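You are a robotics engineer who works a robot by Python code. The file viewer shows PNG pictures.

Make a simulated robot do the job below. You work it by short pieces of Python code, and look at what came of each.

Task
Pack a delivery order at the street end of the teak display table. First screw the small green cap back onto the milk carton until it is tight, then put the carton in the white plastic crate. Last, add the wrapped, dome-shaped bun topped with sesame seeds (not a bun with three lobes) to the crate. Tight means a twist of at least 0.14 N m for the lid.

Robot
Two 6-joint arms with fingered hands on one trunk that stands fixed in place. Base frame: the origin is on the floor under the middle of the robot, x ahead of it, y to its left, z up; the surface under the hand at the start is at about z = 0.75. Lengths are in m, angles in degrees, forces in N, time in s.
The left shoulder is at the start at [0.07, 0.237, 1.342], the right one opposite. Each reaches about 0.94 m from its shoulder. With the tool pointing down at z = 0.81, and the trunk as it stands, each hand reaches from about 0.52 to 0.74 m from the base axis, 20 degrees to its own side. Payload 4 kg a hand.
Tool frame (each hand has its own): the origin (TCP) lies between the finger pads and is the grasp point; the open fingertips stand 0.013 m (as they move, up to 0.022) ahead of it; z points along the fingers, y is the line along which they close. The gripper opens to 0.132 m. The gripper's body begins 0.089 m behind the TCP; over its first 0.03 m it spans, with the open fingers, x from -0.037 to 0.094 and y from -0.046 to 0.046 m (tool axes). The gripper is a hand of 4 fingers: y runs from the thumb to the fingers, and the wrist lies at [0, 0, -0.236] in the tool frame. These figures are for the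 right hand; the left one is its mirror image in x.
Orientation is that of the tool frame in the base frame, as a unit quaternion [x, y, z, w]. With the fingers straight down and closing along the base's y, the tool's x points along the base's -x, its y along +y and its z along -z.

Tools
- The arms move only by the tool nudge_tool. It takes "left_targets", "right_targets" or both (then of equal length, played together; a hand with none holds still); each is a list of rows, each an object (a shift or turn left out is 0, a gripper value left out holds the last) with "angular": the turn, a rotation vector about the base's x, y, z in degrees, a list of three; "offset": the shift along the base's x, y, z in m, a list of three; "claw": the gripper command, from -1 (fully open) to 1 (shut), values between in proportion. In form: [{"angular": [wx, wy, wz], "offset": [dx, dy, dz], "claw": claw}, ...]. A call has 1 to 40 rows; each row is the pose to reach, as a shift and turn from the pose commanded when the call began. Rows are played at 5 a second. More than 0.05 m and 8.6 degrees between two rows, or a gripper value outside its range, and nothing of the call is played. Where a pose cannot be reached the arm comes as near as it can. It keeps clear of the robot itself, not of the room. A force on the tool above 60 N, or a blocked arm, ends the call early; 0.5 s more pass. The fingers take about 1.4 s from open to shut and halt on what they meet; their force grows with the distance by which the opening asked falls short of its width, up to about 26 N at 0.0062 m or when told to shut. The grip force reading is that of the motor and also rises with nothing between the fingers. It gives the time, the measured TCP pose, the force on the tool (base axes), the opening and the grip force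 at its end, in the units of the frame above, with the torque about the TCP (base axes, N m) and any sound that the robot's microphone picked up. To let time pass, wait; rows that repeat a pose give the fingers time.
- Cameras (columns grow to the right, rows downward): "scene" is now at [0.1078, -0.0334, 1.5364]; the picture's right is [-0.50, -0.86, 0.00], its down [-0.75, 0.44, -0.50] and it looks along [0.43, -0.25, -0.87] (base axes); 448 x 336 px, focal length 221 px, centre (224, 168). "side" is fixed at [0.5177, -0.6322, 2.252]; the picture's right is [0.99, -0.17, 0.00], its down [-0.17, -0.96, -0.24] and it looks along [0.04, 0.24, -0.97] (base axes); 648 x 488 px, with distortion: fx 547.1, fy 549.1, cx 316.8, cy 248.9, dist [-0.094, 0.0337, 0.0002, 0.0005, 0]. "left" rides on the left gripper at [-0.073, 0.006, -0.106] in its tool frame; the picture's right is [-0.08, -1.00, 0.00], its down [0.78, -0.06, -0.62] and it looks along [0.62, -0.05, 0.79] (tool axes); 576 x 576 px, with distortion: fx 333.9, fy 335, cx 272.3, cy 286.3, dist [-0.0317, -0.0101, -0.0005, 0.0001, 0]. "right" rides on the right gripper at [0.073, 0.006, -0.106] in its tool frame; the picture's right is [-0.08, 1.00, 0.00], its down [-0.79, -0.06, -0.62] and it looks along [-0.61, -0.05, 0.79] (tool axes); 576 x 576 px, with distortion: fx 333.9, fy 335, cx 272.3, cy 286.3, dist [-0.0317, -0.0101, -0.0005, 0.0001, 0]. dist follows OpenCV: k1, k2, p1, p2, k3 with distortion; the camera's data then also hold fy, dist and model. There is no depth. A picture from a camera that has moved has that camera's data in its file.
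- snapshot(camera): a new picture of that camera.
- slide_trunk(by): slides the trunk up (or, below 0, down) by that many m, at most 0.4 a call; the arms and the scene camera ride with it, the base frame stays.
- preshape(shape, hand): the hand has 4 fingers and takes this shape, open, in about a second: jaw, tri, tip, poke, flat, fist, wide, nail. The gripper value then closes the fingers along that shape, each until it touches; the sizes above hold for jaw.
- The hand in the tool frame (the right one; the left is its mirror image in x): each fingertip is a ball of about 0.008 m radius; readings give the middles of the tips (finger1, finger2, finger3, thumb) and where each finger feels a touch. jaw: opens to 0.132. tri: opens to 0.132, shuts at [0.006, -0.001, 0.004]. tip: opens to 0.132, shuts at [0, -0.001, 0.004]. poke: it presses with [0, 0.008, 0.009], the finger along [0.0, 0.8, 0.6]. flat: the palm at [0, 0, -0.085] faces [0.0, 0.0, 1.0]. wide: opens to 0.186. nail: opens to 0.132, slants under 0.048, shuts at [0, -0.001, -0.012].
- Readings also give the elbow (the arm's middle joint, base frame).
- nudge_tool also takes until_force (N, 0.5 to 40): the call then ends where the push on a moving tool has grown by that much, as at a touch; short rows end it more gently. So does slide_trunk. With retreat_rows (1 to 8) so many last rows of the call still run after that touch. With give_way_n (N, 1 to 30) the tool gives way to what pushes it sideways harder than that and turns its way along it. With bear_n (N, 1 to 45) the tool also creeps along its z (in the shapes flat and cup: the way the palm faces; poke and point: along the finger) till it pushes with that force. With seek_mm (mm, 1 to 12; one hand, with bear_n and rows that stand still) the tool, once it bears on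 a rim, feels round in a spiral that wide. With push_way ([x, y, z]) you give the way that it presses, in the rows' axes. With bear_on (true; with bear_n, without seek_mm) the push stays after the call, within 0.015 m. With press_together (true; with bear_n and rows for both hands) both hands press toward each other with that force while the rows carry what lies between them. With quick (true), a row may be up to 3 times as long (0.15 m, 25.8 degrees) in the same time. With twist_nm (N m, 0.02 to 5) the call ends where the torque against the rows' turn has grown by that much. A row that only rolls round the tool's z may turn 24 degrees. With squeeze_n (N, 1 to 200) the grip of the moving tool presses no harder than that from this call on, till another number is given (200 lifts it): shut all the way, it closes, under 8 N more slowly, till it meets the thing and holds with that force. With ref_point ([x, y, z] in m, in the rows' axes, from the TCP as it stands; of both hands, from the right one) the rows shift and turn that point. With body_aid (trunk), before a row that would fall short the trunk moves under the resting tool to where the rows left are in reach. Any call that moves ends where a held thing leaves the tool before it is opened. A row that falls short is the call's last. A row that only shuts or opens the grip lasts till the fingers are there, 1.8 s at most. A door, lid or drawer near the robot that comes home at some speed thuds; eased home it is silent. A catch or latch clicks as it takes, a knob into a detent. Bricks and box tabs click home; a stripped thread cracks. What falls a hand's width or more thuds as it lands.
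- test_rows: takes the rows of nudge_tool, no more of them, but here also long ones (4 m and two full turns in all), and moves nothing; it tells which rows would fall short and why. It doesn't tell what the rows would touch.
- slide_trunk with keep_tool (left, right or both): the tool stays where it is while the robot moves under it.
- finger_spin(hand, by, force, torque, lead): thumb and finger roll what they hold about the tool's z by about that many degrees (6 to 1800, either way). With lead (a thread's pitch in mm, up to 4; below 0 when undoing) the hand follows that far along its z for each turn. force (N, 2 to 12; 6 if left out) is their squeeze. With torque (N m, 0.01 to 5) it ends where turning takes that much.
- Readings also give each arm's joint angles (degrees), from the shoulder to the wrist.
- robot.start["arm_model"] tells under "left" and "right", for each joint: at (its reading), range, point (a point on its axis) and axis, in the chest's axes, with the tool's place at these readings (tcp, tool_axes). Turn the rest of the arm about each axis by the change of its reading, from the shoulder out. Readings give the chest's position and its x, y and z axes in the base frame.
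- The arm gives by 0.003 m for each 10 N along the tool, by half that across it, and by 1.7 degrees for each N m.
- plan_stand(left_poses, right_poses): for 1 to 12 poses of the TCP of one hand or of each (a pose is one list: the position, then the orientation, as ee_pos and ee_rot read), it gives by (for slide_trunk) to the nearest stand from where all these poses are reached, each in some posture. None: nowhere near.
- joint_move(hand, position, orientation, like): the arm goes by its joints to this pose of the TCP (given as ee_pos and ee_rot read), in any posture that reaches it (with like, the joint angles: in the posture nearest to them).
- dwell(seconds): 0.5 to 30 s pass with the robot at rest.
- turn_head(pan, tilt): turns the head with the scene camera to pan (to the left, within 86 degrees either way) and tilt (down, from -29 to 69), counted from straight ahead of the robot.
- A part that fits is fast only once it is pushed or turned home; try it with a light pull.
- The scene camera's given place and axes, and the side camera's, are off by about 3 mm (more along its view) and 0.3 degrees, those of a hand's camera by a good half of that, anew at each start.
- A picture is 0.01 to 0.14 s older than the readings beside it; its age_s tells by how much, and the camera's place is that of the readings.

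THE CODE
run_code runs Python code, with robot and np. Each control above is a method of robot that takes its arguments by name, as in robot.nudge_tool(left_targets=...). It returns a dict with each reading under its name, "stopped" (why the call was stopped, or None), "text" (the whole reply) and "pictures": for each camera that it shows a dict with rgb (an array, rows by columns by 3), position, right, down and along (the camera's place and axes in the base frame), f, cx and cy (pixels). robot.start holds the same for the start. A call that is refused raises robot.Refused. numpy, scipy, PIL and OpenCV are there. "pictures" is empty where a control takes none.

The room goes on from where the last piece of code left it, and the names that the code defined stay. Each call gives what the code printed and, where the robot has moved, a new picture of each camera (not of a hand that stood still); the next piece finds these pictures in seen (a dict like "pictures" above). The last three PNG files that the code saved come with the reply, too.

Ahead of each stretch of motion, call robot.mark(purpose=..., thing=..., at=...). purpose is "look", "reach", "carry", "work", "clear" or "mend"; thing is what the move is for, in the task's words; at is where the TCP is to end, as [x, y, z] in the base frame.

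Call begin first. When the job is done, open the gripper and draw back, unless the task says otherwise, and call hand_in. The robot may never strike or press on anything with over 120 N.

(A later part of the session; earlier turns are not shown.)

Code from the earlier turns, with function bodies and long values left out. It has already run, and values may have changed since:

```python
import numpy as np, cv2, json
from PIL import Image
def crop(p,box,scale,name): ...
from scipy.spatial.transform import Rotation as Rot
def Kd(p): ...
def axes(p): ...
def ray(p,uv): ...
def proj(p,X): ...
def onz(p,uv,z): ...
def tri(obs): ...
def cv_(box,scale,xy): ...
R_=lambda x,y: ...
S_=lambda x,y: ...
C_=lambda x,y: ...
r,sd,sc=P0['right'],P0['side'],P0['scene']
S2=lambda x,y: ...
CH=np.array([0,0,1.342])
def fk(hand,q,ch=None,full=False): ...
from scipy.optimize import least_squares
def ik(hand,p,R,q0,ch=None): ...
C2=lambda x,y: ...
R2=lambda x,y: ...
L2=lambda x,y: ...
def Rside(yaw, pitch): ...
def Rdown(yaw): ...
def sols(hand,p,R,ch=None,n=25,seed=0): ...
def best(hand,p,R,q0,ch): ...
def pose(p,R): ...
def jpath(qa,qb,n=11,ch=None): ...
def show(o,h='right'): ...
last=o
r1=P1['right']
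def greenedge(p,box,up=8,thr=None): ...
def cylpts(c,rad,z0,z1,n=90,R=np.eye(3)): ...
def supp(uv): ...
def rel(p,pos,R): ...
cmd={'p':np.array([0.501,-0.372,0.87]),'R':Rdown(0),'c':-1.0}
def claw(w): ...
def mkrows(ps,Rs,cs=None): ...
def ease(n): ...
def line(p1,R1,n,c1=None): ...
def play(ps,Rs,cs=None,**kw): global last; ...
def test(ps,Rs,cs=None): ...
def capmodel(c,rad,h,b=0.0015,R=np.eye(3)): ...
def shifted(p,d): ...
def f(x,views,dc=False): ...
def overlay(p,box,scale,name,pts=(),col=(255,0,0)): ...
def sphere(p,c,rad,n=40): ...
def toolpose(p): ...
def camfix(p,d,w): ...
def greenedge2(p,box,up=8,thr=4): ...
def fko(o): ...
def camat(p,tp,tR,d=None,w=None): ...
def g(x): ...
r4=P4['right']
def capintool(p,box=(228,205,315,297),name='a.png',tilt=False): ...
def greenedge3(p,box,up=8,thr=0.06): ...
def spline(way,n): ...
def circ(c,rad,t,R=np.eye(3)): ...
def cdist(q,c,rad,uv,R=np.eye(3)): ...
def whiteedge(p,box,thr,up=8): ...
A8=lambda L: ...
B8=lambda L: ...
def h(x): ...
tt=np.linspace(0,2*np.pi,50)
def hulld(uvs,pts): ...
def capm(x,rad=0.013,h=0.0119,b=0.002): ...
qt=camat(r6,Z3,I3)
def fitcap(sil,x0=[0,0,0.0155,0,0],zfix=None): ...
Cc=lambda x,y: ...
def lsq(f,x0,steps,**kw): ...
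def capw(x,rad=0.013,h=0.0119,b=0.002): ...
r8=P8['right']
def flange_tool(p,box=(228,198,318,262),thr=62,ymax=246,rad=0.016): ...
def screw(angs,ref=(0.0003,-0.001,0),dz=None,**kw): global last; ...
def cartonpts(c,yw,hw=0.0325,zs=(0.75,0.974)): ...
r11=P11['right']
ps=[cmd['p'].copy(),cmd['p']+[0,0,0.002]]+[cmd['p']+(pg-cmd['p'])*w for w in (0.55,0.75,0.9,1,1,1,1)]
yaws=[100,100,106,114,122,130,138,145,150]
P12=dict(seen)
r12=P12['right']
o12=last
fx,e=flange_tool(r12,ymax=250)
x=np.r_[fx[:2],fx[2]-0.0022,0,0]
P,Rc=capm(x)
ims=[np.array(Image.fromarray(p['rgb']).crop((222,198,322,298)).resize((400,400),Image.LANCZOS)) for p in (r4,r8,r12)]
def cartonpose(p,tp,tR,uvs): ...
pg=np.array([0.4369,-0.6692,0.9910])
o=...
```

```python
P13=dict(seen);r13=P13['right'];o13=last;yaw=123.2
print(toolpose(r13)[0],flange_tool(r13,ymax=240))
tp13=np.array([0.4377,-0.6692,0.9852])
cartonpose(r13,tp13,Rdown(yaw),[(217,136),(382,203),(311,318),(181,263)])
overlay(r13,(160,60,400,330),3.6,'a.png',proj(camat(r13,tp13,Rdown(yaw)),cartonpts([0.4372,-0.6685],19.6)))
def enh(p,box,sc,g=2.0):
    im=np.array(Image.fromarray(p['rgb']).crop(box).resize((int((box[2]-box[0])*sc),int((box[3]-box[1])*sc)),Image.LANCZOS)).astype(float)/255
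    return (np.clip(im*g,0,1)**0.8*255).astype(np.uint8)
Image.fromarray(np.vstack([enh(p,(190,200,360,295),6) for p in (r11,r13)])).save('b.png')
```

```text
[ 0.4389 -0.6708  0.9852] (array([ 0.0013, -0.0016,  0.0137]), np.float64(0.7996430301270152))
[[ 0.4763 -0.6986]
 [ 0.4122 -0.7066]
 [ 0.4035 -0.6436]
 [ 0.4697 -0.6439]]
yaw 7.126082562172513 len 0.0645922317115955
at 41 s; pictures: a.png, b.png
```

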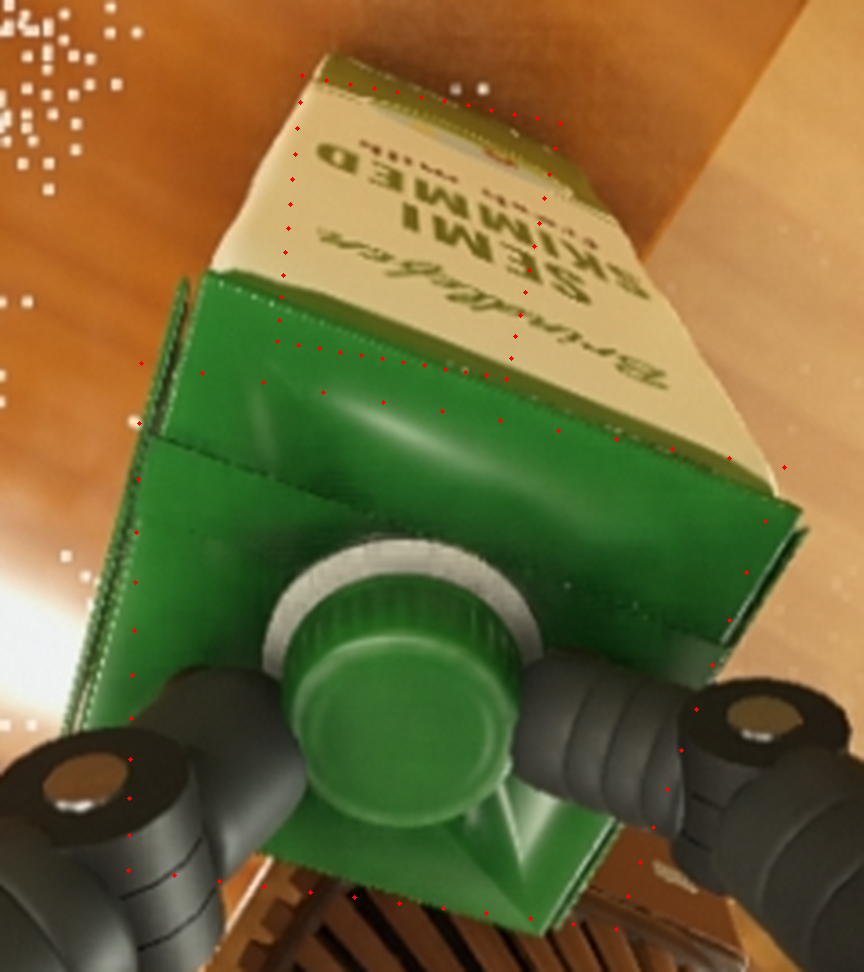

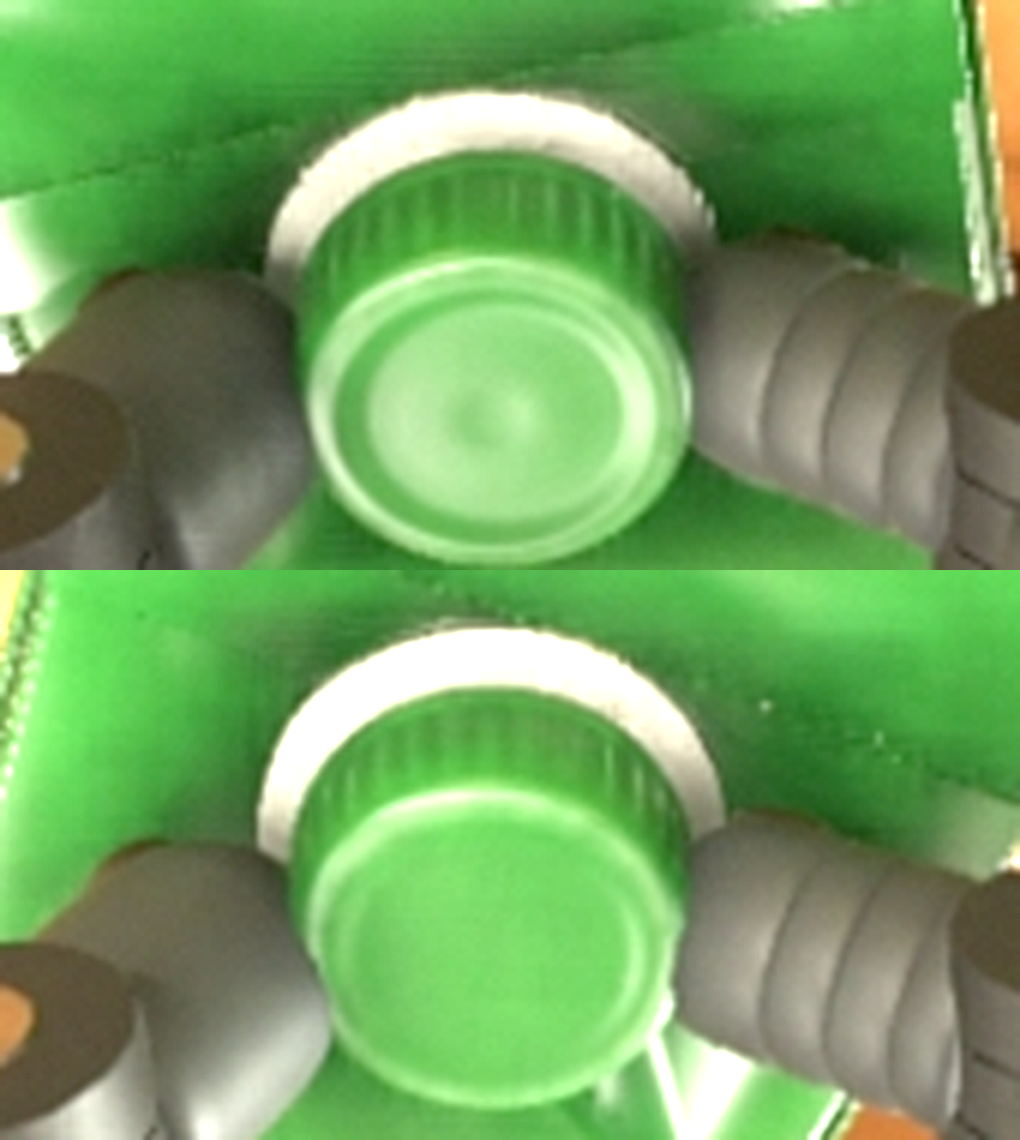

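```python
cmd['p']=tp13.copy();cmd['R']=Rdown(123.2);cmd['c']=1.0
pg=np.array([0.4388,-0.6708,0.9912])
ps=[tp13.copy(),tp13+(pg-tp13)*0.4,tp13+(pg-tp13)*0.85,pg]
robot.mark(purpose='mend',thing='small green cap',at=[float(a) for a in pg])
o=play(ps,[Rdown(a) for a in (123.2,123.2,125,126)],[claw(0.035)]*4)
yaw=126.
```

```text
clock: 42.6
right_ee_pos: [0.4387, -0.6717, 0.9893]
right_ee_rot: [0.89, -0.455, 0.002, 0.001]
right_force: [0.5, 0.8, 0.0]
right_torque: [-0.02, 0.01, 0.01]
right_finger_gap: 0.0348
right_grip_force: 0.1
right_shape: tip
right_fingertips: [[0.0231, 0.0973, -0.0069], [0.0, 0.0255, 0.0047], [-0.0226, 0.1007, -0.0118], [0.0001, -0.0258, 0.0032]]
right_joint angles: [3.1, 72.5, 0.0, 79.0, 72.1, -89.6, 133.7]
right_elbow: [0.1074, -0.5794, 1.2386]
right joints allow a turn about the tool's z of: [30.0, -300.0]
trunk travel left (down, up): [-0.825, 0.115]
chest position: [-0.0, -0.0004, 1.3424]
at 43 s; pictures: scene, right, side
```

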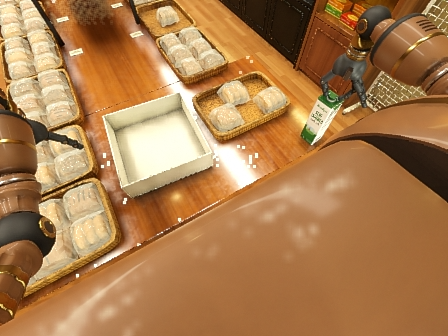

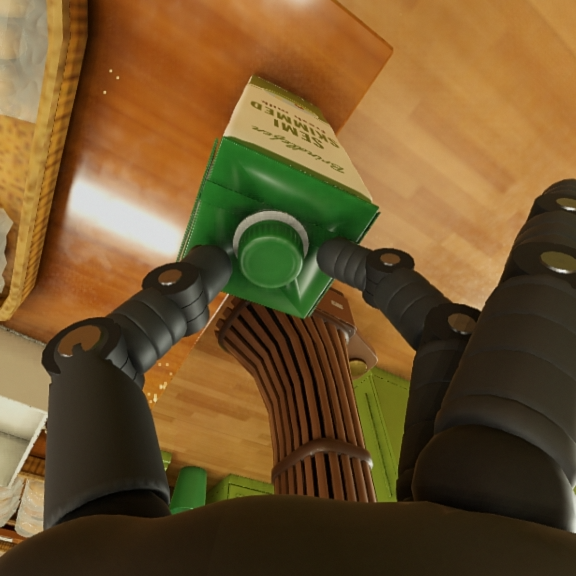

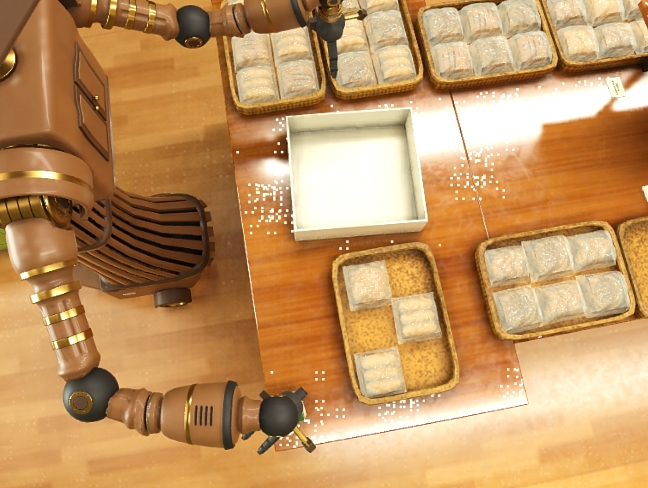

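```python
P14=dict(seen);r14=P14['right'];o14=last
print(fko(o14)[0],toolpose(r14)[0],cmd['p'],flange_tool(r14,ymax=248))
cartonpose(r14,cmd['p'],cmd['R'],[(223.5,137),(379,207),(304,319)])
ims=[enh(p,(222,198,322,298),4,1.3) for p in (r12,r13,r14)]
Image.fromarray(np.hstack(ims)).save('a.png')
```

```text
[ 0.4376 -0.671   0.9896] [ 0.439  -0.6725  0.9904] [ 0.4388 -0.6708  0.9912] (array([ 0.0017, -0.0022,  0.0117]), np.float64(3.4132655061958026))
[[ 0.4767 -0.6974]
 [ 0.4118 -0.7063]
 [ 0.4022 -0.6401]]
yaw 7.8051249876832856 len 0.06550205759137
at 43 s; pictures: a.png
```

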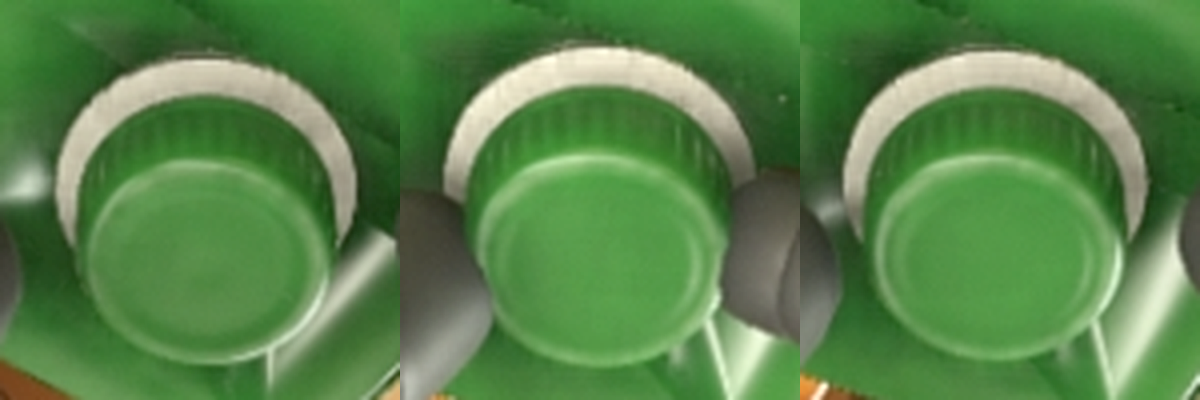

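```python
pg=np.array([0.4395,-0.6703,0.9921])
robot.mark(purpose='work',thing='small green cap',at=[0.439,-0.670,0.988])
o=play([pg,pg],[Rdown(126)]*2,[claw(0.031),1.0],squeeze_n=24)
if o['stopped'] is None and o['right_finger_gap']>0.018:
    o=screw([0,1,4,8,12,16,20],dz=[-0.0035,-0.0055,-0.006,-0.0064,-0.0068,-0.0071,-0.0074],ref=(0,-0.001,0),twist_nm=0.2)
```

```text
clock: 44.8
right_ee_pos: [0.4392, -0.672, 0.9912]
right_ee_rot: [0.891, -0.455, 0.001, 0.002]
right_force: [1.5, 0.9, 0.7]
right_torque: [0.0, 0.03, 0.0]
right_finger_gap: 0.0227
right_grip_force: 24.4
right_shape: tip
right_fingertips: [[0.0227, 0.0809, 0.0018], [0.0004, 0.0173, 0.0045], [-0.0226, 0.0829, 0.0028], [-0.0001, -0.0193, 0.0027]]
right_touch: [-, [0.0008, 0.0132, 0.0058], -, [-0.0002, -0.0141, 0.0042]]
right_joint angles: [3.5, 72.4, 0.0, 78.9, 71.8, -89.9, 133.6]
right_elbow: [0.1083, -0.5759, 1.2371]
right joints allow a turn about the tool's z of: [30.0, -300.0]
trunk travel left (down, up): [-0.825, 0.115]
chest position: [-0.0, -0.0002, 1.3424]
clock: 47.3
right_ee_pos: [0.439, -0.6698, 0.9865]
right_ee_rot: [0.801, -0.599, 0.005, 0.002]
right_force: [-0.1, 0.4, 7.1]
right_torque: [0.04, -0.08, 0.24]
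right_finger_gap: 0.0227
right_grip_force: 23.7
right_shape: tip
right_fingertips: [[0.0225, 0.077, 0.005], [0.0004, 0.0173, 0.0045], [-0.0231, 0.0767, 0.004], [-0.0001, -0.0193, 0.0027]]
right_touch: [-, [-0.0001, 0.0133, 0.003], -, [0.0003, -0.0139, 0.0029]]
right_joint angles: [3.7, 71.7, 0.0, 78.8, 70.9, -89.7, 152.9]
right_elbow: [0.1087, -0.5748, 1.2323]
right joints allow a turn about the tool's z of: [10.0, -320.0]
trunk travel left (down, up): [-0.825, 0.115]
chest position: [-0.001, 0.0009, 1.3421]
fk [ 0.4388 -0.6703  0.9868] yaw 106.46645359872946
at 47 s; pictures: scene, right, side
```

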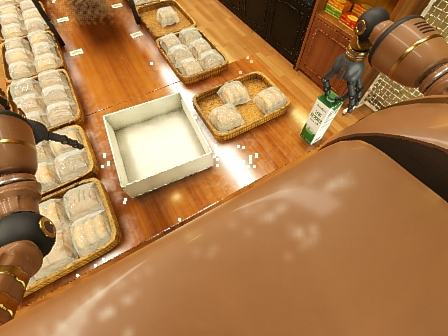

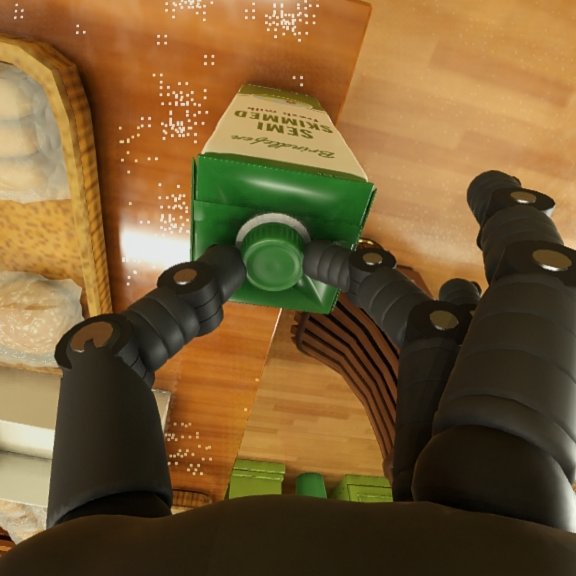

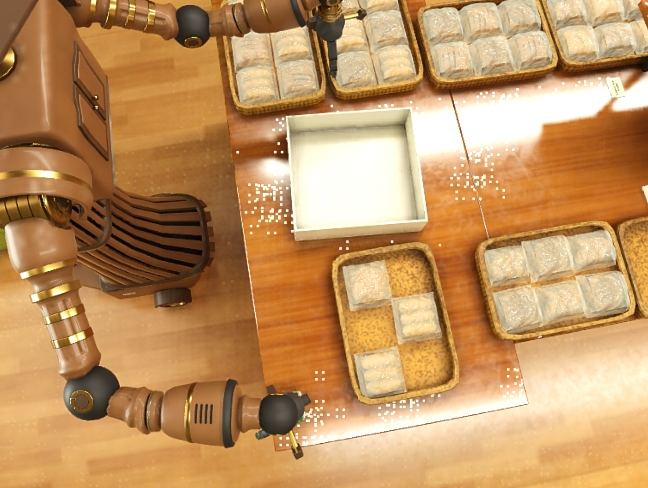

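```python
P15=dict(seen);r15=P15['right'];o15=last;yaw=106.4
tp15=np.array([0.4389,-0.6702,0.9867]);print(toolpose(r15)[0],flange_tool(r15,ymax=238))
cartonpose(r15,tp15,Rdown(yaw),[(200,155),(373,183),(329,313)])
overlay(r15,(160,60,400,330),3.6,'a.png',proj(camat(r15,tp15,Rdown(yaw)),cartonpts([0.4394,-0.669],7.8)))
Image.fromarray(np.vstack([enh(p,(190,200,360,295),6,1.5) for p in (r13,r15)])).save('b.png')
```

```text
[ 0.4399 -0.6709  0.987 ] (array([-0.0024, -0.0014,  0.0187]), np.float64(1.3317276713507153))
[[ 0.4727 -0.7015]
 [ 0.4094 -0.7047]
 [ 0.4054 -0.6394]]
yaw 2.8591881568109443 len 0.06329610126071587
at 47 s; pictures: a.png, b.png
```

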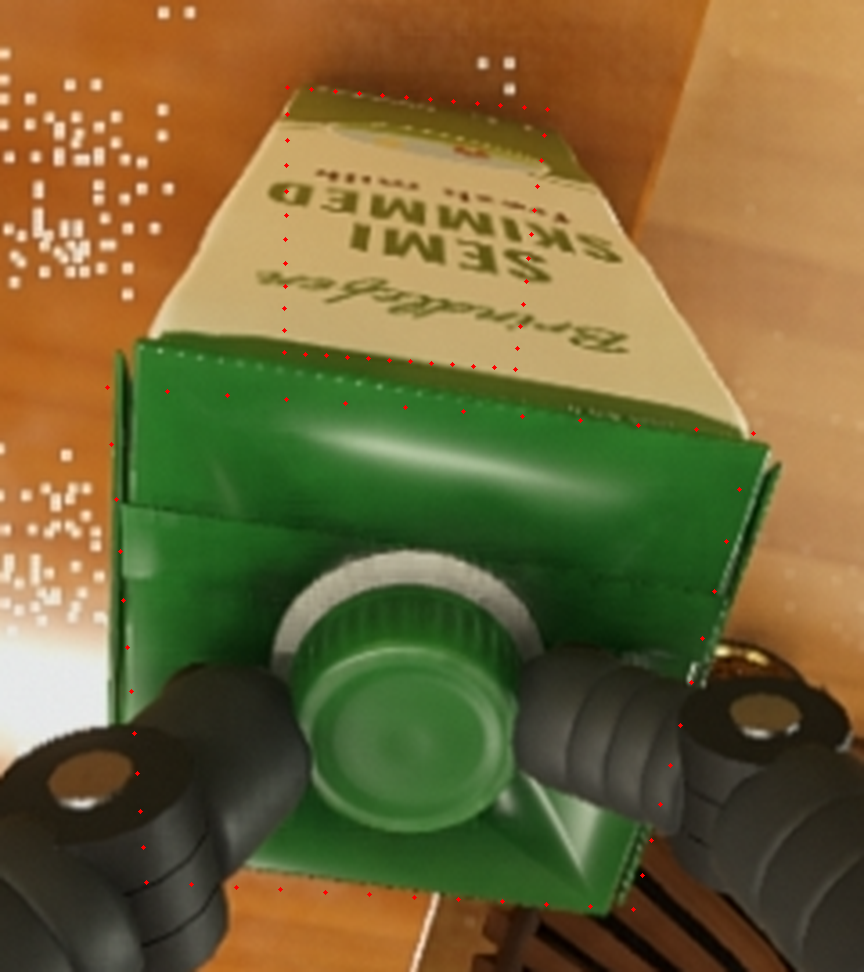

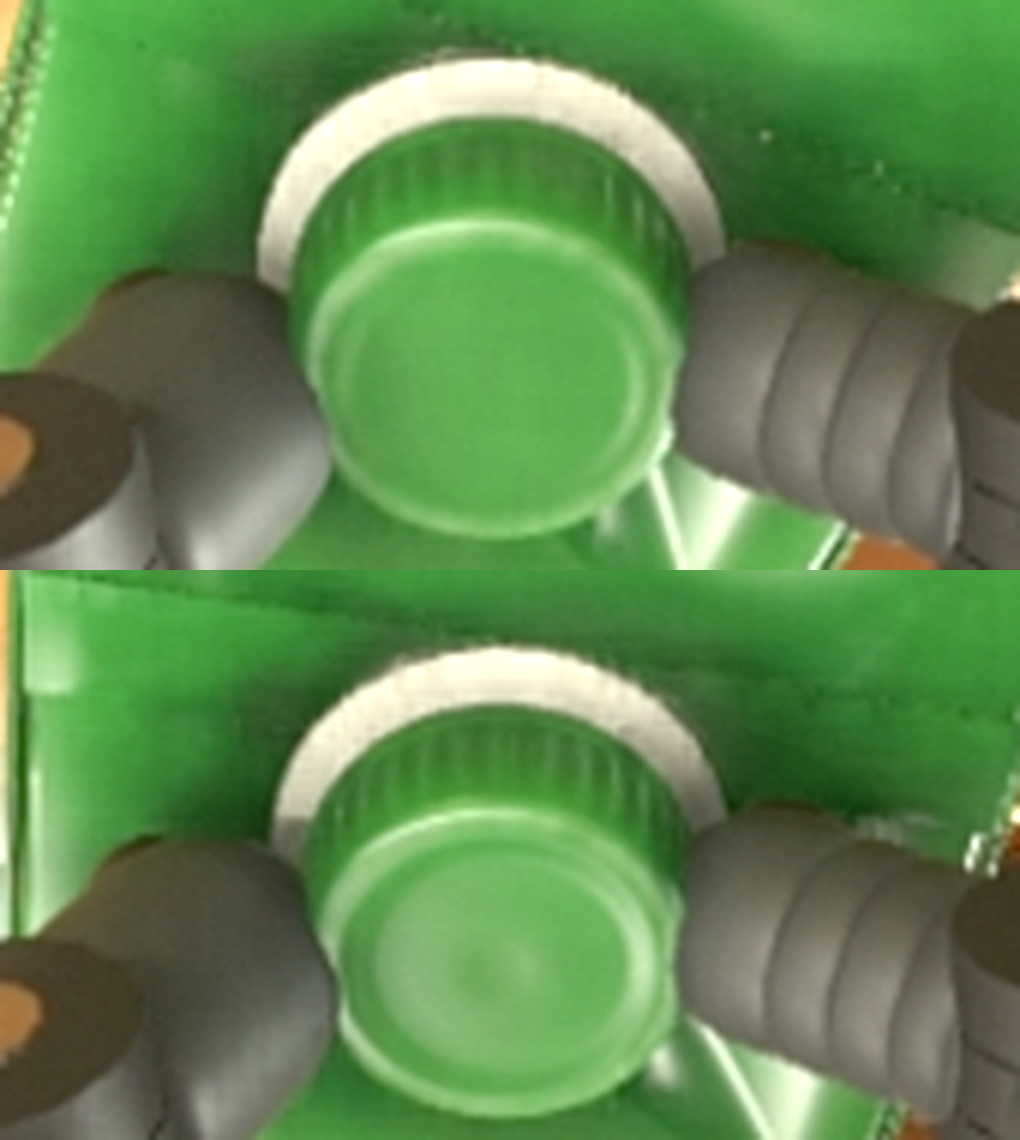

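```python
for xy in [(0.62,-0.02),(0.65,-0.03),(0.63,-0.05),(0.66,-0.06),(0.64,-0.08),(0.68,-0.09),(0.65,-0.12),(0.68,-0.15)]:
    print(xy,ps_:=None,robot.plan_stand(right_poses=[pose([xy[0],xy[1],z],Rdown(85)) for z in (1.035,0.92)])['text'],[best('right',[xy[0],xy[1],z],Rdown(85),[30,-10,0,70,-10,-100,160],CH+[0,0,0.11]) for z in (1.04,0.92)])
crop(r1,(130,280,400,510),4,'a.png')
crop(sd,(325,235,415,325),11,'b.png')
crop(r,(295,180,415,300),8,'c.png')
```

```text
(0.62, -0.02) None by: None [np.float64(0.073), np.float64(0.08)]
(0.65, -0.03) None by: None [np.float64(0.075), np.float64(0.083)]
(0.63, -0.05) None by: None [np.float64(0.066), np.float64(0.076)]
(0.66, -0.06) None by: None [np.float64(0.072), np.float64(0.078)]
(0.64, -0.08) None by: None [np.float64(0.063), np.float64(0.072)]
(0.68, -0.09) None by: 0.0 [np.float64(0.07), np.float64(0.069)]
(0.65, -0.12) None by: 0.1 [np.float64(0.06), np.float64(0.066)]
(0.68, -0.15) None by: None [np.float64(0.06), np.float64(0.06)]
at 47 s; pictures: scene, side, a.png, b.png, c.png
```

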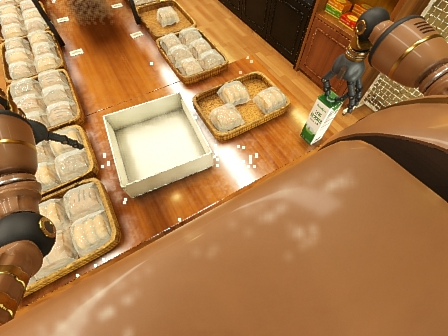

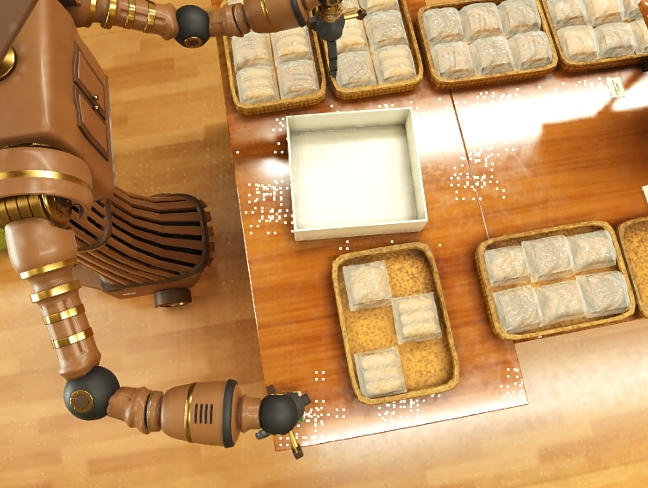

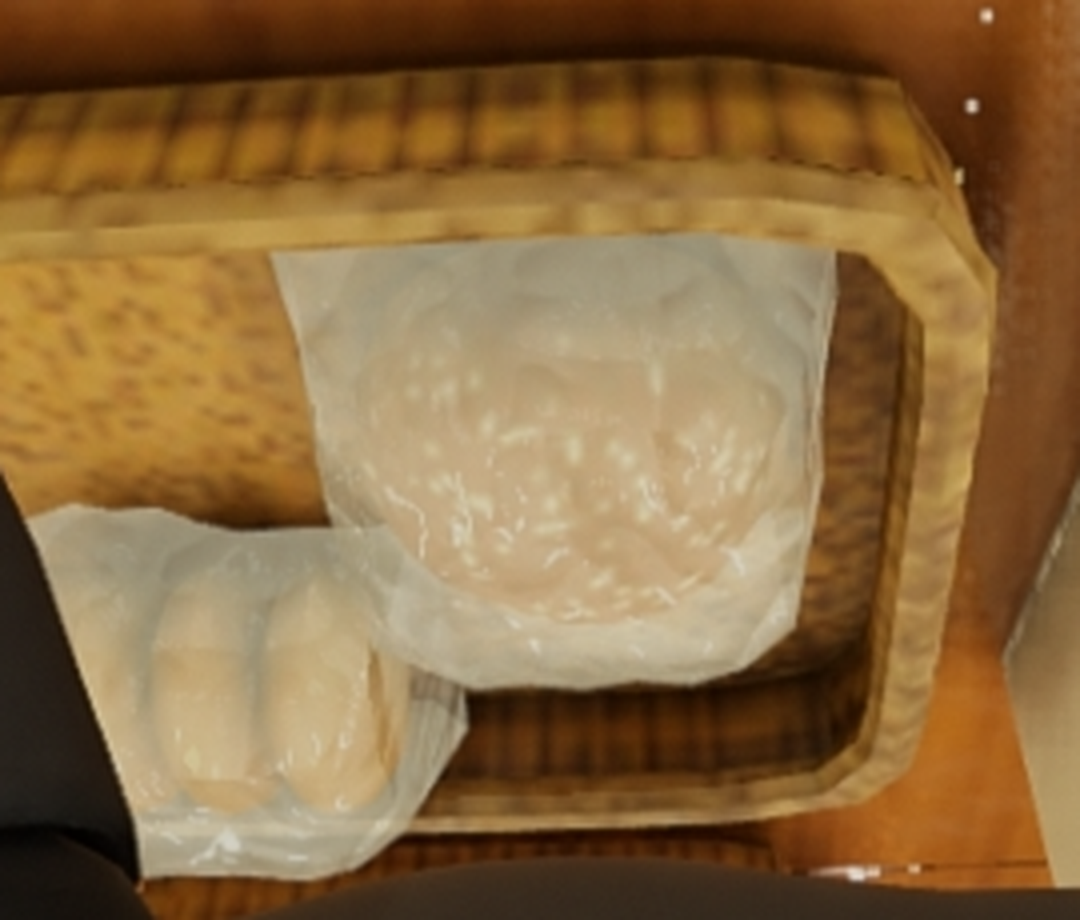

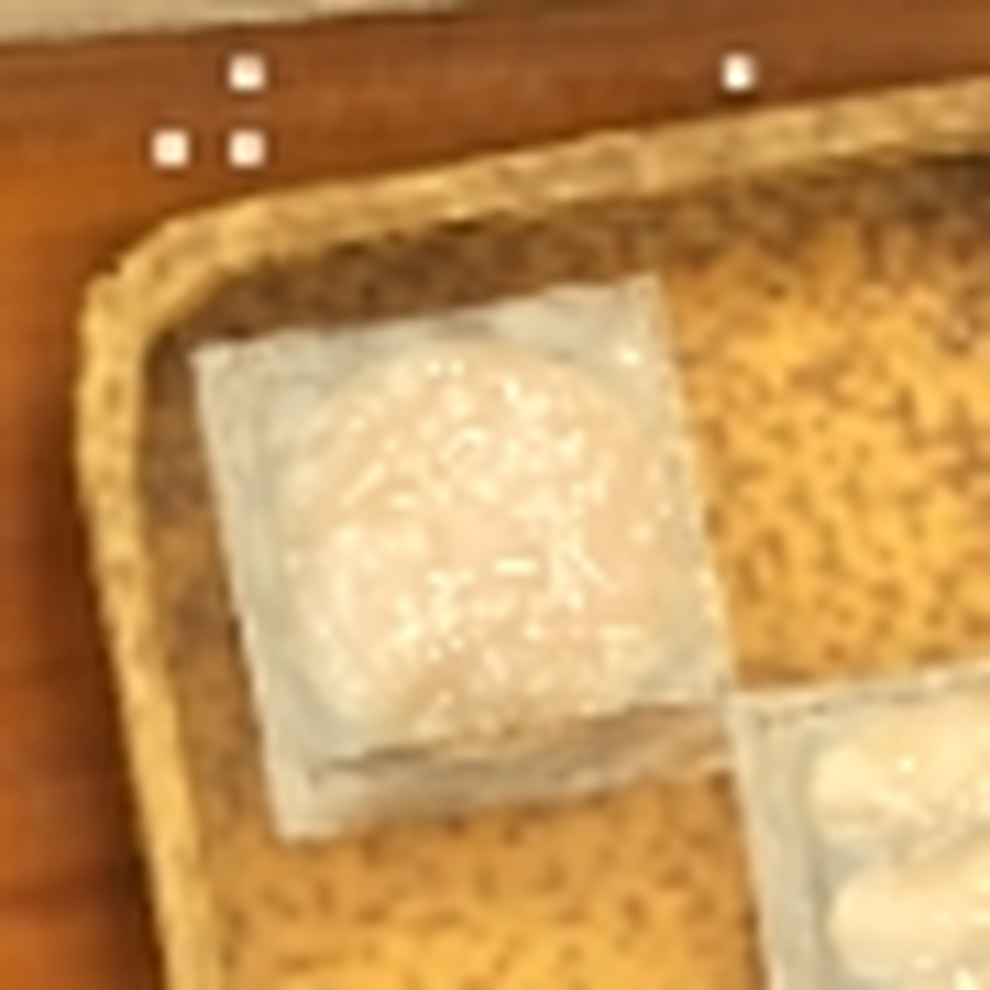

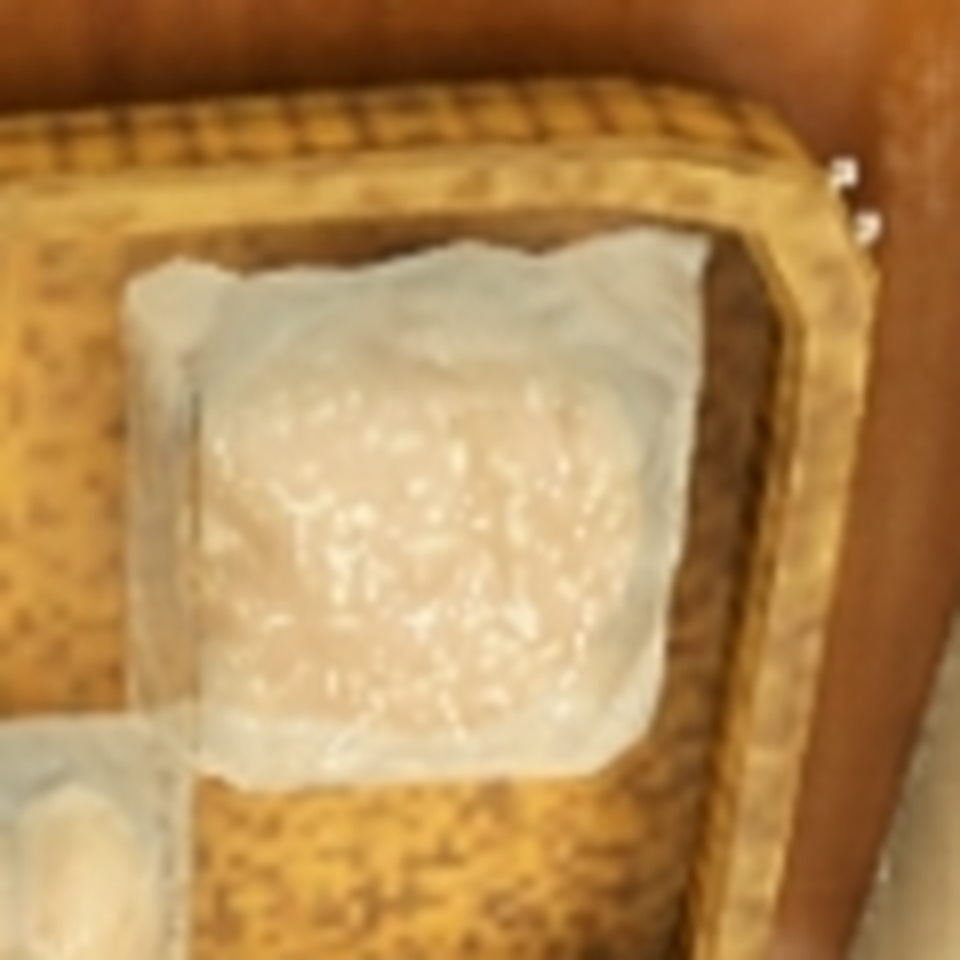

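```python
def RL(yaw,lean): return Rdown(yaw)@Rot.from_euler('y',lean,degrees=True).as_matrix()
cmd['p']=np.array([0.4392,-0.6704,0.9843]);cmd['R']=Rdown(106)
W=[([0.439,-0.6705,0.998],RL(97,5)),([0.439,-0.6705,0.928],RL(93,25)),([0.45,-0.66,1.0],RL(97,25)),([0.55,-0.56,1.06],RL(120,25)),([0.67,-0.38,1.065],RL(155,25)),([0.74,-0.18,1.06],RL(188,25)),([0.765,-0.04,1.04],RL(205,25)),([0.765,-0.04,0.93],RL(205,25)),([0.73,-0.06,1.04],RL(200,25)),([0.70,-0.25,0.98],RL(185,22)),([0.70,-0.39,0.87],RL(180,15)),([0.70,-0.39,0.775],RL(180,15)),([0.69,-0.35,0.91],RL(180,15)),([0.64,-0.14,0.91],RL(180,15)),([0.635,-0.14,0.775],RL(178,15))]
test([w[0] for w in W],[w[1] for w in W])
q=np.array(o15['right_joint angles'])
for p,R in W:
    q,e=ik('right',np.array(p),R,q);print(p,np.round(q),round(e,4),fk('right',q,None,True)[2][3].round(2))
```

```text
right hand would fall short: row 2, 3, 4, 9, 14, 15 (row 2: joint 6 at its end (1 is at the shoulder); short by 0.046 m and 14.0 degrees; the last pose is in reach with the trunk moved by 0.05 m; with body_aid the robot looks for a place from which the rows are in reach)
right fingertips at the last pose, as now bent (base frame): [[0.655, -0.218, 0.775], [0.635, -0.157, 0.769], [0.611, -0.216, 0.763], [0.637, -0.12, 0.77]]
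[0.439, -0.6705, 0.998] [ -0.  75.   0.  84.  71. -87. 167.] 0.0 [ 0.1  -0.58  1.25]
[0.439, -0.6705, 0.928] [  3.  57.   0.  87.  33. -92. 172.] 0.0154 [ 0.11 -0.54  1.15]
[0.45, -0.66, 1.0] [  5.  64.   0.  94.  40. -97. 172.] 0.0144 [ 0.11 -0.56  1.19]
[0.55, -0.56, 1.06] [  22.   46.    0.  100.   26. -108.  149.] 0.0 [ 0.19 -0.5   1.13]
[0.67, -0.38, 1.065] [  36.   16.    0.   94.    6. -107.  111.] 0.0 [ 0.3  -0.34  1.08]
[0.74, -0.18, 1.06] [ 44.  -5.   0.  80.  -2. -99.  84.] 0.0 [ 0.34 -0.2   1.11]
[0.765, -0.04, 1.04] [ 50. -17.   0.  63.  -4. -89.  75.] 0.0 [ 0.35 -0.13  1.15]
[0.765, -0.04, 0.93] [ 45. -15.   0.  53.  -4. -75.  74.] 0.0 [ 0.34 -0.14  1.12]
[0.73, -0.06, 1.04] [ 43. -18.   0.  76.  -8. -95.  77.] 0.0 [ 0.33 -0.13  1.11]
[0.7, -0.25, 0.98] [ 34.   3.   0.  84.   5. -97.  85.] 0.0 [ 0.3  -0.25  1.06]
[0.7, -0.39, 0.87] [ 37.  16.   0.  60.  15. -83.  82.] 0.0 [ 0.3  -0.34  1.08]
[0.7, -0.39, 0.775] [ 39.  14.   0.  39.  14. -65.  78.] 0.0 [ 0.31 -0.32  1.09]
[0.69, -0.35, 0.91] [ 35.  13.   0.  71.  12. -91.  86.] 0.0 [ 0.29 -0.32  1.07]
[0.64, -0.14, 0.91] [ 26. -13.   0.  85. -13. -96.  91.] 0.0 [ 0.25 -0.15  1.04]
[0.635, -0.14, 0.775] [ 23. -11.   0.  68. -12. -76.  96.] 0.0 [ 0.23 -0.17  1.03]
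at 47 s; pictures: scene, side
```

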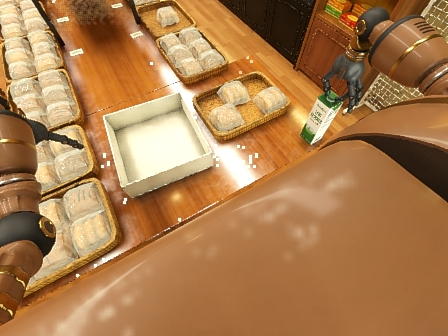

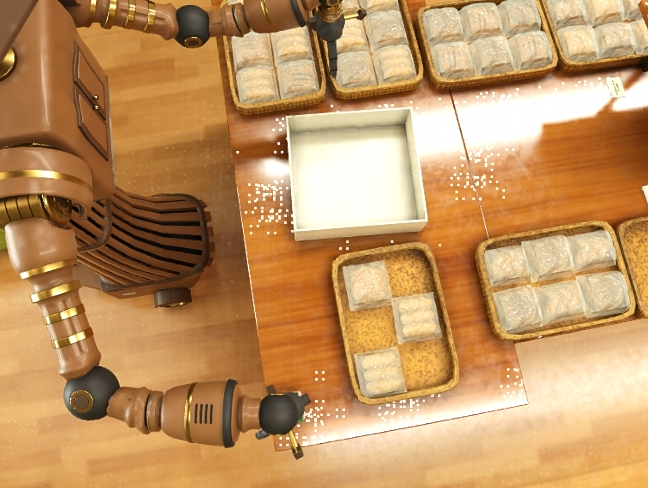

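```python
for L in (20,25):
    W=[([0.439,-0.6705,0.998],RL(115,0)),([0.439,-0.6705,0.975],RL(150,6)),([0.439,-0.6705,0.926],RL(183,L)),([0.445,-0.664,0.95],RL(183,L)),([0.48,-0.62,1.0],RL(183,L)),([0.57,-0.52,1.045],RL(183,L)),([0.68,-0.37,1.06],RL(187,L)),([0.745,-0.18,1.06],RL(197,L)),([0.765,-0.05,1.02],RL(208,L)),([0.765,-0.04,0.925],RL(210,L)),([0.75,-0.06,1.04],RL(208,L)),([0.70,-0.25,0.98],RL(185,20)),([0.70,-0.39,0.87],RL(180,15)),([0.70,-0.39,0.775],RL(180,15)),([0.69,-0.35,0.91],RL(200,15)),([0.64,-0.15,0.91],RL(265,15)),([0.64,-0.15,0.775],RL(265,15))]
    test([w[0] for w in W],[w[1] for w in W])
    q=np.array(o15['right_joint angles'])
    for p,R in W:
        q,e=ik('right',np.array(p),R,q);print(p,np.round(q),round(e,4),fk('right',q,None,True)[2][3].round(2))
```

```text
right hand would fall short: row 3, 4, 5, 6 (row 3: the arm can't take that pose from this posture; short by 0.044 m and 33.0 degrees; another posture of the arm reaches the last pose; with body_aid the robot looks for a place from which the rows are in reach)
right fingertips at the last pose, as now bent (base frame): [[0.719, -0.134, 0.775], [0.657, -0.151, 0.769], [0.715, -0.178, 0.763], [0.62, -0.148, 0.77]]
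[0.439, -0.6705, 0.998] [  4.  73.   0.  79.  72. -91. 144.] 0.0 [ 0.11 -0.58  1.24]
[0.439, -0.6705, 0.975] [-12.  82.   0.  84.  81. -72. 114.] 0.0 [ 0.09 -0.59  1.29]
[0.439, -0.6705, 0.926] [-33.  90.   0.  81. 104. -41.  70.] 0.013 [ 0.1  -0.59  1.33]
[0.445, -0.664, 0.95] [-28.  90.   0.  81. 102. -46.  73.] 0.0194 [ 0.1  -0.59  1.33]
[0.48, -0.62, 1.0] [-19.  90.   0.  90.  92. -54.  86.] 0.016 [ 0.1  -0.59  1.33]
[0.57, -0.52, 1.045] [-39. 125.   0.  96. 118. -28.  96.] 0.0 [ 0.22 -0.53  1.48]
[0.68, -0.37, 1.06] [-46. 147.   0.  97. 164. -11.  68.] 0.0533 [ 0.31 -0.43  1.53]
[0.745, -0.18, 1.06] [-48. 147.   0. 104.  79.  22. 146.] 0.1853 [ 0.31 -0.43  1.52]
[0.765, -0.05, 1.02] [-51. 147.   0. 109.  90.  32. 124.] 0.284 [ 0.32 -0.43  1.51]
[0.765, -0.04, 0.925] [-60. 147.   0. 106.  93.  36. 116.] 0.3115 [ 0.34 -0.43  1.47]
[0.75, -0.06, 1.04] [-48. 147.   0. 110.  89.  30. 125.] 0.2657 [ 0.31 -0.43  1.52]
[0.7, -0.25, 0.98] [-56. 147.   0. 101.  90.  17. 144.] 0.1374 [ 0.34 -0.43  1.49]
[0.7, -0.39, 0.87] [-66. 147.   0.  88.  66.   9. 172.] 0.1079 [ 0.36 -0.43  1.44]
[0.7, -0.39, 0.775] [-66. 147.   0.  92.  90.   5. 147.] 0.1748 [ 0.36 -0.43  1.44]
[0.69, -0.35, 0.91] [-66. 147.   0.  87.  56.  17. 164.] 0.0956 [ 0.36 -0.43  1.44]
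[0.64, -0.15, 0.91] [-62. 147.   0. 105.  73.  27.  87.] 0.1859 [ 0.35 -0.43  1.46]
[0.64, -0.15, 0.775] [-66. 147.   0. 106.  83.  23.  75.] 0.2403 [ 0.36 -0.43  1.44]
right hand would fall short: row 3, 4, 5, 6 (row 3: the arm can't take that pose from this posture; short by 0.045 m and 36.0 degrees; another posture of the arm reaches the last pose; with body_aid the robot looks for a place from which the rows are in reach)
right fingertips at the last pose, as now bent (base frame): [[0.719, -0.134, 0.775], [0.657, -0.151, 0.769], [0.715, -0.178, 0.763], [0.62, -0.148, 0.77]]
[0.439, -0.6705, 0.998] [  4.  73.   0.  79.  72. -91. 144.] 0.0 [ 0.11 -0.58  1.24]
[0.439, -0.6705, 0.975] [-12.  82.   0.  84.  81. -72. 114.] 0.0 [ 0.09 -0.59  1.29]
[0.439, -0.6705, 0.926] [-35.  90.   0.  79. 111. -36.  64.] 0.0221 [ 0.1  -0.59  1.32]
[0.445, -0.664, 0.95] [-30.  90.   0.  80. 107. -42.  68.] 0.0295 [ 0.1  -0.59  1.33]
[0.48, -0.62, 1.0] [-20.  90.   0.  89.  93. -50.  84.] 0.0277 [ 0.1  -0.59  1.33]
[0.57, -0.52, 1.045] [-36. 120.   0.  99. 106. -25. 104.] 0.0 [ 0.2  -0.55  1.47]
[0.68, -0.37, 1.06] [-46. 147.   0.  99. 164.  -6.  68.] 0.0442 [ 0.31 -0.43  1.53]
[0.745, -0.18, 1.06] [-48. 147.   0. 104.  87.  24. 137.] 0.1775 [ 0.31 -0.43  1.52]
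[0.765, -0.05, 1.02] [-51. 147.   0. 109.  93.  34. 120.] 0.2774 [ 0.32 -0.43  1.51]
[0.765, -0.04, 0.925] [-60. 147.   0. 106.  95.  38. 113.] 0.3057 [ 0.35 -0.43  1.46]
[0.75, -0.06, 1.04] [-49. 147.   0. 111.  92.  32. 121.] 0.2587 [ 0.32 -0.43  1.52]
[0.7, -0.25, 0.98] [-56. 147.   0. 101.  90.  17. 144.] 0.1374 [ 0.34 -0.43  1.49]
[0.7, -0.39, 0.87] [-66. 147.   0.  88.  66.   9. 172.] 0.1079 [ 0.36 -0.43  1.44]
[0.7, -0.39, 0.775] [-66. 147.   0.  92.  90.   5. 147.] 0.1748 [ 0.36 -0.43  1.44]
[0.69, -0.35, 0.91] [-66. 147.   0.  87.  56.  17. 164.] 0.0956 [ 0.36 -0.43  1.44]
[0.64, -0.15, 0.91] [-62. 147.   0. 105.  73.  27.  87.] 0.1859 [ 0.35 -0.43  1.46]
[0.64, -0.15, 0.775] [-66. 147.   0. 106.  83.  23.  75.] 0.2403 [ 0.36 -0.43  1.44]
at 47 s; pictures: scene, side
```

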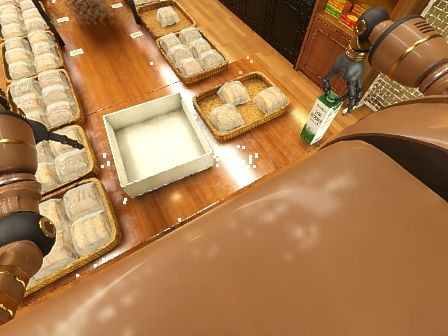

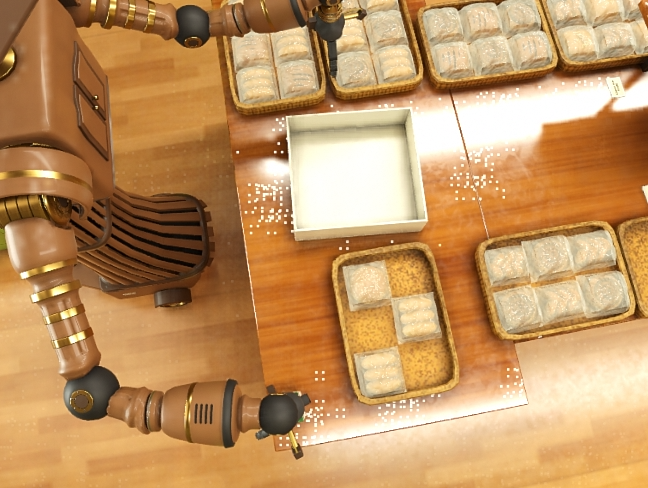

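```python
def ikfree(p,R,q0,ch=None):
    idx=[0,1,3,4,5,6]
    def f(x):
        q=np.zeros(7);q[idx]=x;pp,RR=fk('right',q,ch)
        return np.r_[(pp-p),0.2*Rot.from_matrix(RR@R.T).as_rotvec()]
    o=least_squares(f,np.array(q0,float)[idx],x_scale=50);q=np.zeros(7);q[idx]=o.x;return q
for dz in (0,0.04,0.08):
    for L in (0,10,15,20,25):
        print(dz,L,[np.round(ikfree(np.array([0.439,-0.6705,z]),RL(93,L),[3,60,0,85,45,-90,170],CH+[0,0,dz])).astype(int).tolist() for z in (0.928,0.98)])
```

```text
0 0 [[5, 64, 0, 74, 63, -88, 163], [4, 70, 0, 78, 70, -90, 166]]
0 10 [[0, 65, 0, 82, 55, -86, 171], [-1, 73, 0, 86, 63, -87, 174]]
0 15 [[-1, 64, 0, 86, 50, -86, 174], [-3, 73, 0, 90, 58, -86, 178]]
0 20 [[-2, 63, 0, 89, 43, -86, 177], [-4, 72, 0, 93, 52, -87, 181]]
0 25 [[-3, 61, 0, 92, 36, -87, 179], [-4, 70, 0, 96, 45, -89, 183]]
0.04 0 [[7, 59, 0, 70, 59, -86, 160], [5, 65, 0, 75, 65, -89, 163]]
0.04 10 [[2, 59, 0, 78, 50, -84, 168], [0, 67, 0, 83, 57, -86, 172]]
0.04 15 [[0, 59, 0, 82, 44, -84, 171], [-2, 66, 0, 87, 51, -86, 175]]
0.04 20 [[-1, 57, 0, 85, 38, -84, 174], [-3, 65, 0, 90, 45, -87, 178]]
0.04 25 [[-2, 56, 0, 87, 31, -85, 177], [-3, 63, 0, 93, 38, -88, 180]]
0.08 0 [[9, 54, 0, 64, 54, -84, 156], [6, 60, 0, 71, 60, -87, 161]]
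0.08 10 [[4, 54, 0, 74, 45, -81, 165], [1, 61, 0, 80, 51, -84, 169]]
0.08 15 [[2, 53, 0, 77, 39, -81, 169], [0, 60, 0, 83, 46, -84, 172]]
0.08 20 [[1, 52, 0, 80, 32, -81, 172], [-1, 59, 0, 86, 39, -85, 175]]
0.08 25 [[0, 50, 0, 82, 26, -82, 174], [-2, 57, 0, 89, 32, -86, 177]]
at 47 s; pictures: none, as the robot has not moved
```

```python
L=-28
W=[([0.439,-0.6705,0.998],RL(180,0)),([0.439,-0.6705,0.998],RL(273,0)),([0.439,-0.6705,0.926],RL(273,L)),([0.445,-0.664,0.96],RL(275,L)),([0.48,-0.62,1.01],RL(285,L)),([0.57,-0.52,1.05],RL(310,L)),([0.68,-0.36,1.06],RL(345,L)),([0.745,-0.18,1.06],RL(380,L)),([0.76,-0.04,1.03],RL(405,L)),([0.76,-0.0,0.98],RL(412,L)),([0.76,0.0,0.922],RL(412,L)),([0.73,-0.04,1.03],RL(410,L)),([0.70,-0.25,0.98],RL(20,-20)),([0.70,-0.39,0.87],RL(0,-13)),([0.70,-0.39,0.775],RL(0,-13)),([0.70,-0.36,0.91],RL(0,-13)),([0.69,-0.135,0.91],RL(0,-13)),([0.69,-0.135,0.775],RL(0,-13))]
test([w[0] for w in W],[w[1] for w in W])
q=np.array(o15['right_joint angles'])
for p,R in W:
    q,e=ik('right',np.array(p),R,q);print(p,np.round(q),round(e,4),fk('right',q,None,True)[2][3].round(2))
```

```text
right hand would fall short: row 6, 7, 8, 9, 10, 11, 12, 13, 14, 15, 16, 17, 18 (row 6: joint 5 at its end (1 is at the shoulder); short by 0.121 m and 285.0 degrees; another posture of the arm reaches the last pose; with body_aid the robot looks for a place from which the rows are in reach)
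right fingertips at the last pose, as now bent (base frame): [[0.669, -0.058, 0.764], [0.691, -0.118, 0.769], [0.714, -0.058, 0.774], [0.691, -0.155, 0.77]]
[0.439, -0.6705, 0.998] [  4.  73.   0.  79.  72. -91.  80.] 0.0 [ 0.11 -0.58  1.24]
[0.439, -0.6705, 0.998] [  4.  73.   0.  79.  72. -91. -13.] 0.0 [ 0.11 -0.58  1.24]
[0.439, -0.6705, 0.926] [ -3.  60.   0.  93.  32. -88.   0.] 0.0 [ 0.09 -0.55  1.16]
[0.445, -0.664, 0.96] [ -3.  64.   0.  96.  36. -90.   1.] 0.0 [ 0.09 -0.56  1.18]
[0.48, -0.62, 1.01] [  4.  61.   0. 103.  35. -97.  -8.] 0.0 [ 0.11 -0.55  1.17]
[0.57, -0.52, 1.05] [  21.   40.    0.  104.   20. -105.  -40.] 0.0 [ 0.2  -0.47  1.1 ]
[0.68, -0.36, 1.06] [  34.   15.    0.   95.    9. -102.  -77.] 0.0 [ 0.29 -0.33  1.07]
[0.745, -0.18, 1.06] [  44.   -2.    0.   80.    7.  -97. -106.] 0.0 [ 0.34 -0.22  1.1 ]
[0.76, -0.04, 1.03] [  49.  -12.    0.   62.    8.  -90. -125.] 0.0 [ 0.36 -0.16  1.14]
[0.76, -0.0, 0.98] [  50.  -14.    0.   51.    9.  -82. -132.] 0.0 [ 0.36 -0.15  1.14]
[0.76, 0.0, 0.922] [  50.  -14.    0.   43.   10.  -73. -134.] 0.0 [ 0.35 -0.15  1.14]
[0.73, -0.04, 1.03] [  45.  -13.    0.   70.   10.  -95. -130.] 0.0 [ 0.34 -0.16  1.12]
[0.7, -0.25, 0.98] [  36.    5.    0.   81.   12.  -98. -109.] 0.0 [ 0.31 -0.27  1.07]
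[0.7, -0.39, 0.87] [ 38.  16.   0.  57.  14. -84. -98.] 0.0 [ 0.31 -0.33  1.09]
[0.7, -0.39, 0.775] [  42.   14.    0.   35.   13.  -66. -102.] 0.0 [ 0.33 -0.32  1.1 ]
[0.7, -0.36, 0.91] [ 38.  13.   0.  65.  12. -91. -96.] 0.0 [ 0.31 -0.32  1.09]
[0.69, -0.135, 0.91] [ 36. -12.   0.  70. -11. -93. -86.] 0.0 [ 0.3  -0.16  1.08]
[0.69, -0.135, 0.775] [ 36.  -9.   0.  47.  -9. -70. -83.] 0.0 [ 0.3  -0.18  1.08]
at 47 s; pictures: scene, side
```

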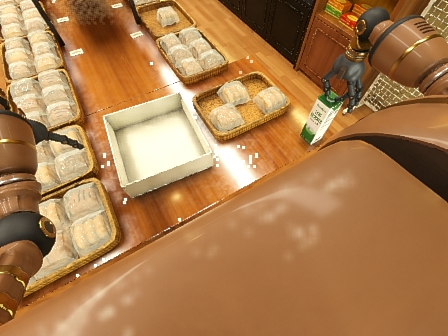

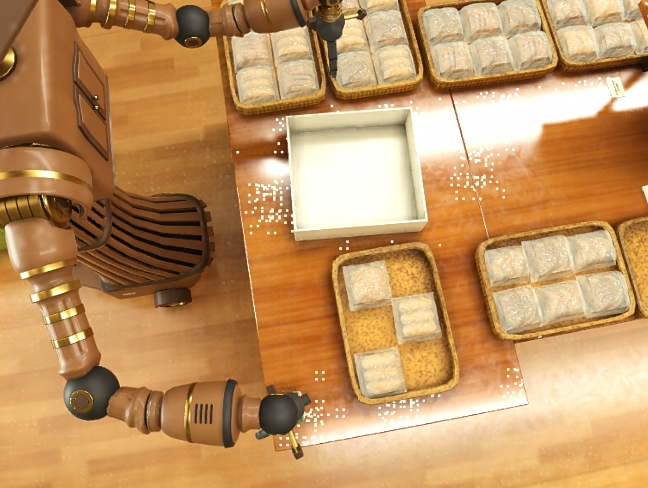

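```python
p0=cmd['p'].copy();cmd['c']=1.0
pu=np.array([0.439,-0.6705,0.999])
ps=[p0+[0,0,0.003],p0+[0,0,0.003]]+[p0+[0,0,0.003]+(pu-p0-[0,0,0.003])*w for w in (0.5,0.85,1,1,1,1,1,1,1)]
yaws=[106,106,114,131,153,175,197,219,241,261,273]
cs=[1.0,claw(0.042),claw(0.06),claw(0.078),claw(0.096),claw(0.114)]+[-1.0]*5
robot.mark(purpose='reach',thing='milk carton',at=[0.439,-0.6705,0.926])
try:
    o=play(ps,[Rdown(a) for a in yaws],cs)
    o=robot.preshape(shape='jaw',hand='right');last=o;cmd['c']=-1.0;show(o)
except robot.Refused as e: print('REF',e)
```

```text
REF row 4 steps farther than a row can; nothing moved
at 47 s; pictures: scene, side
```

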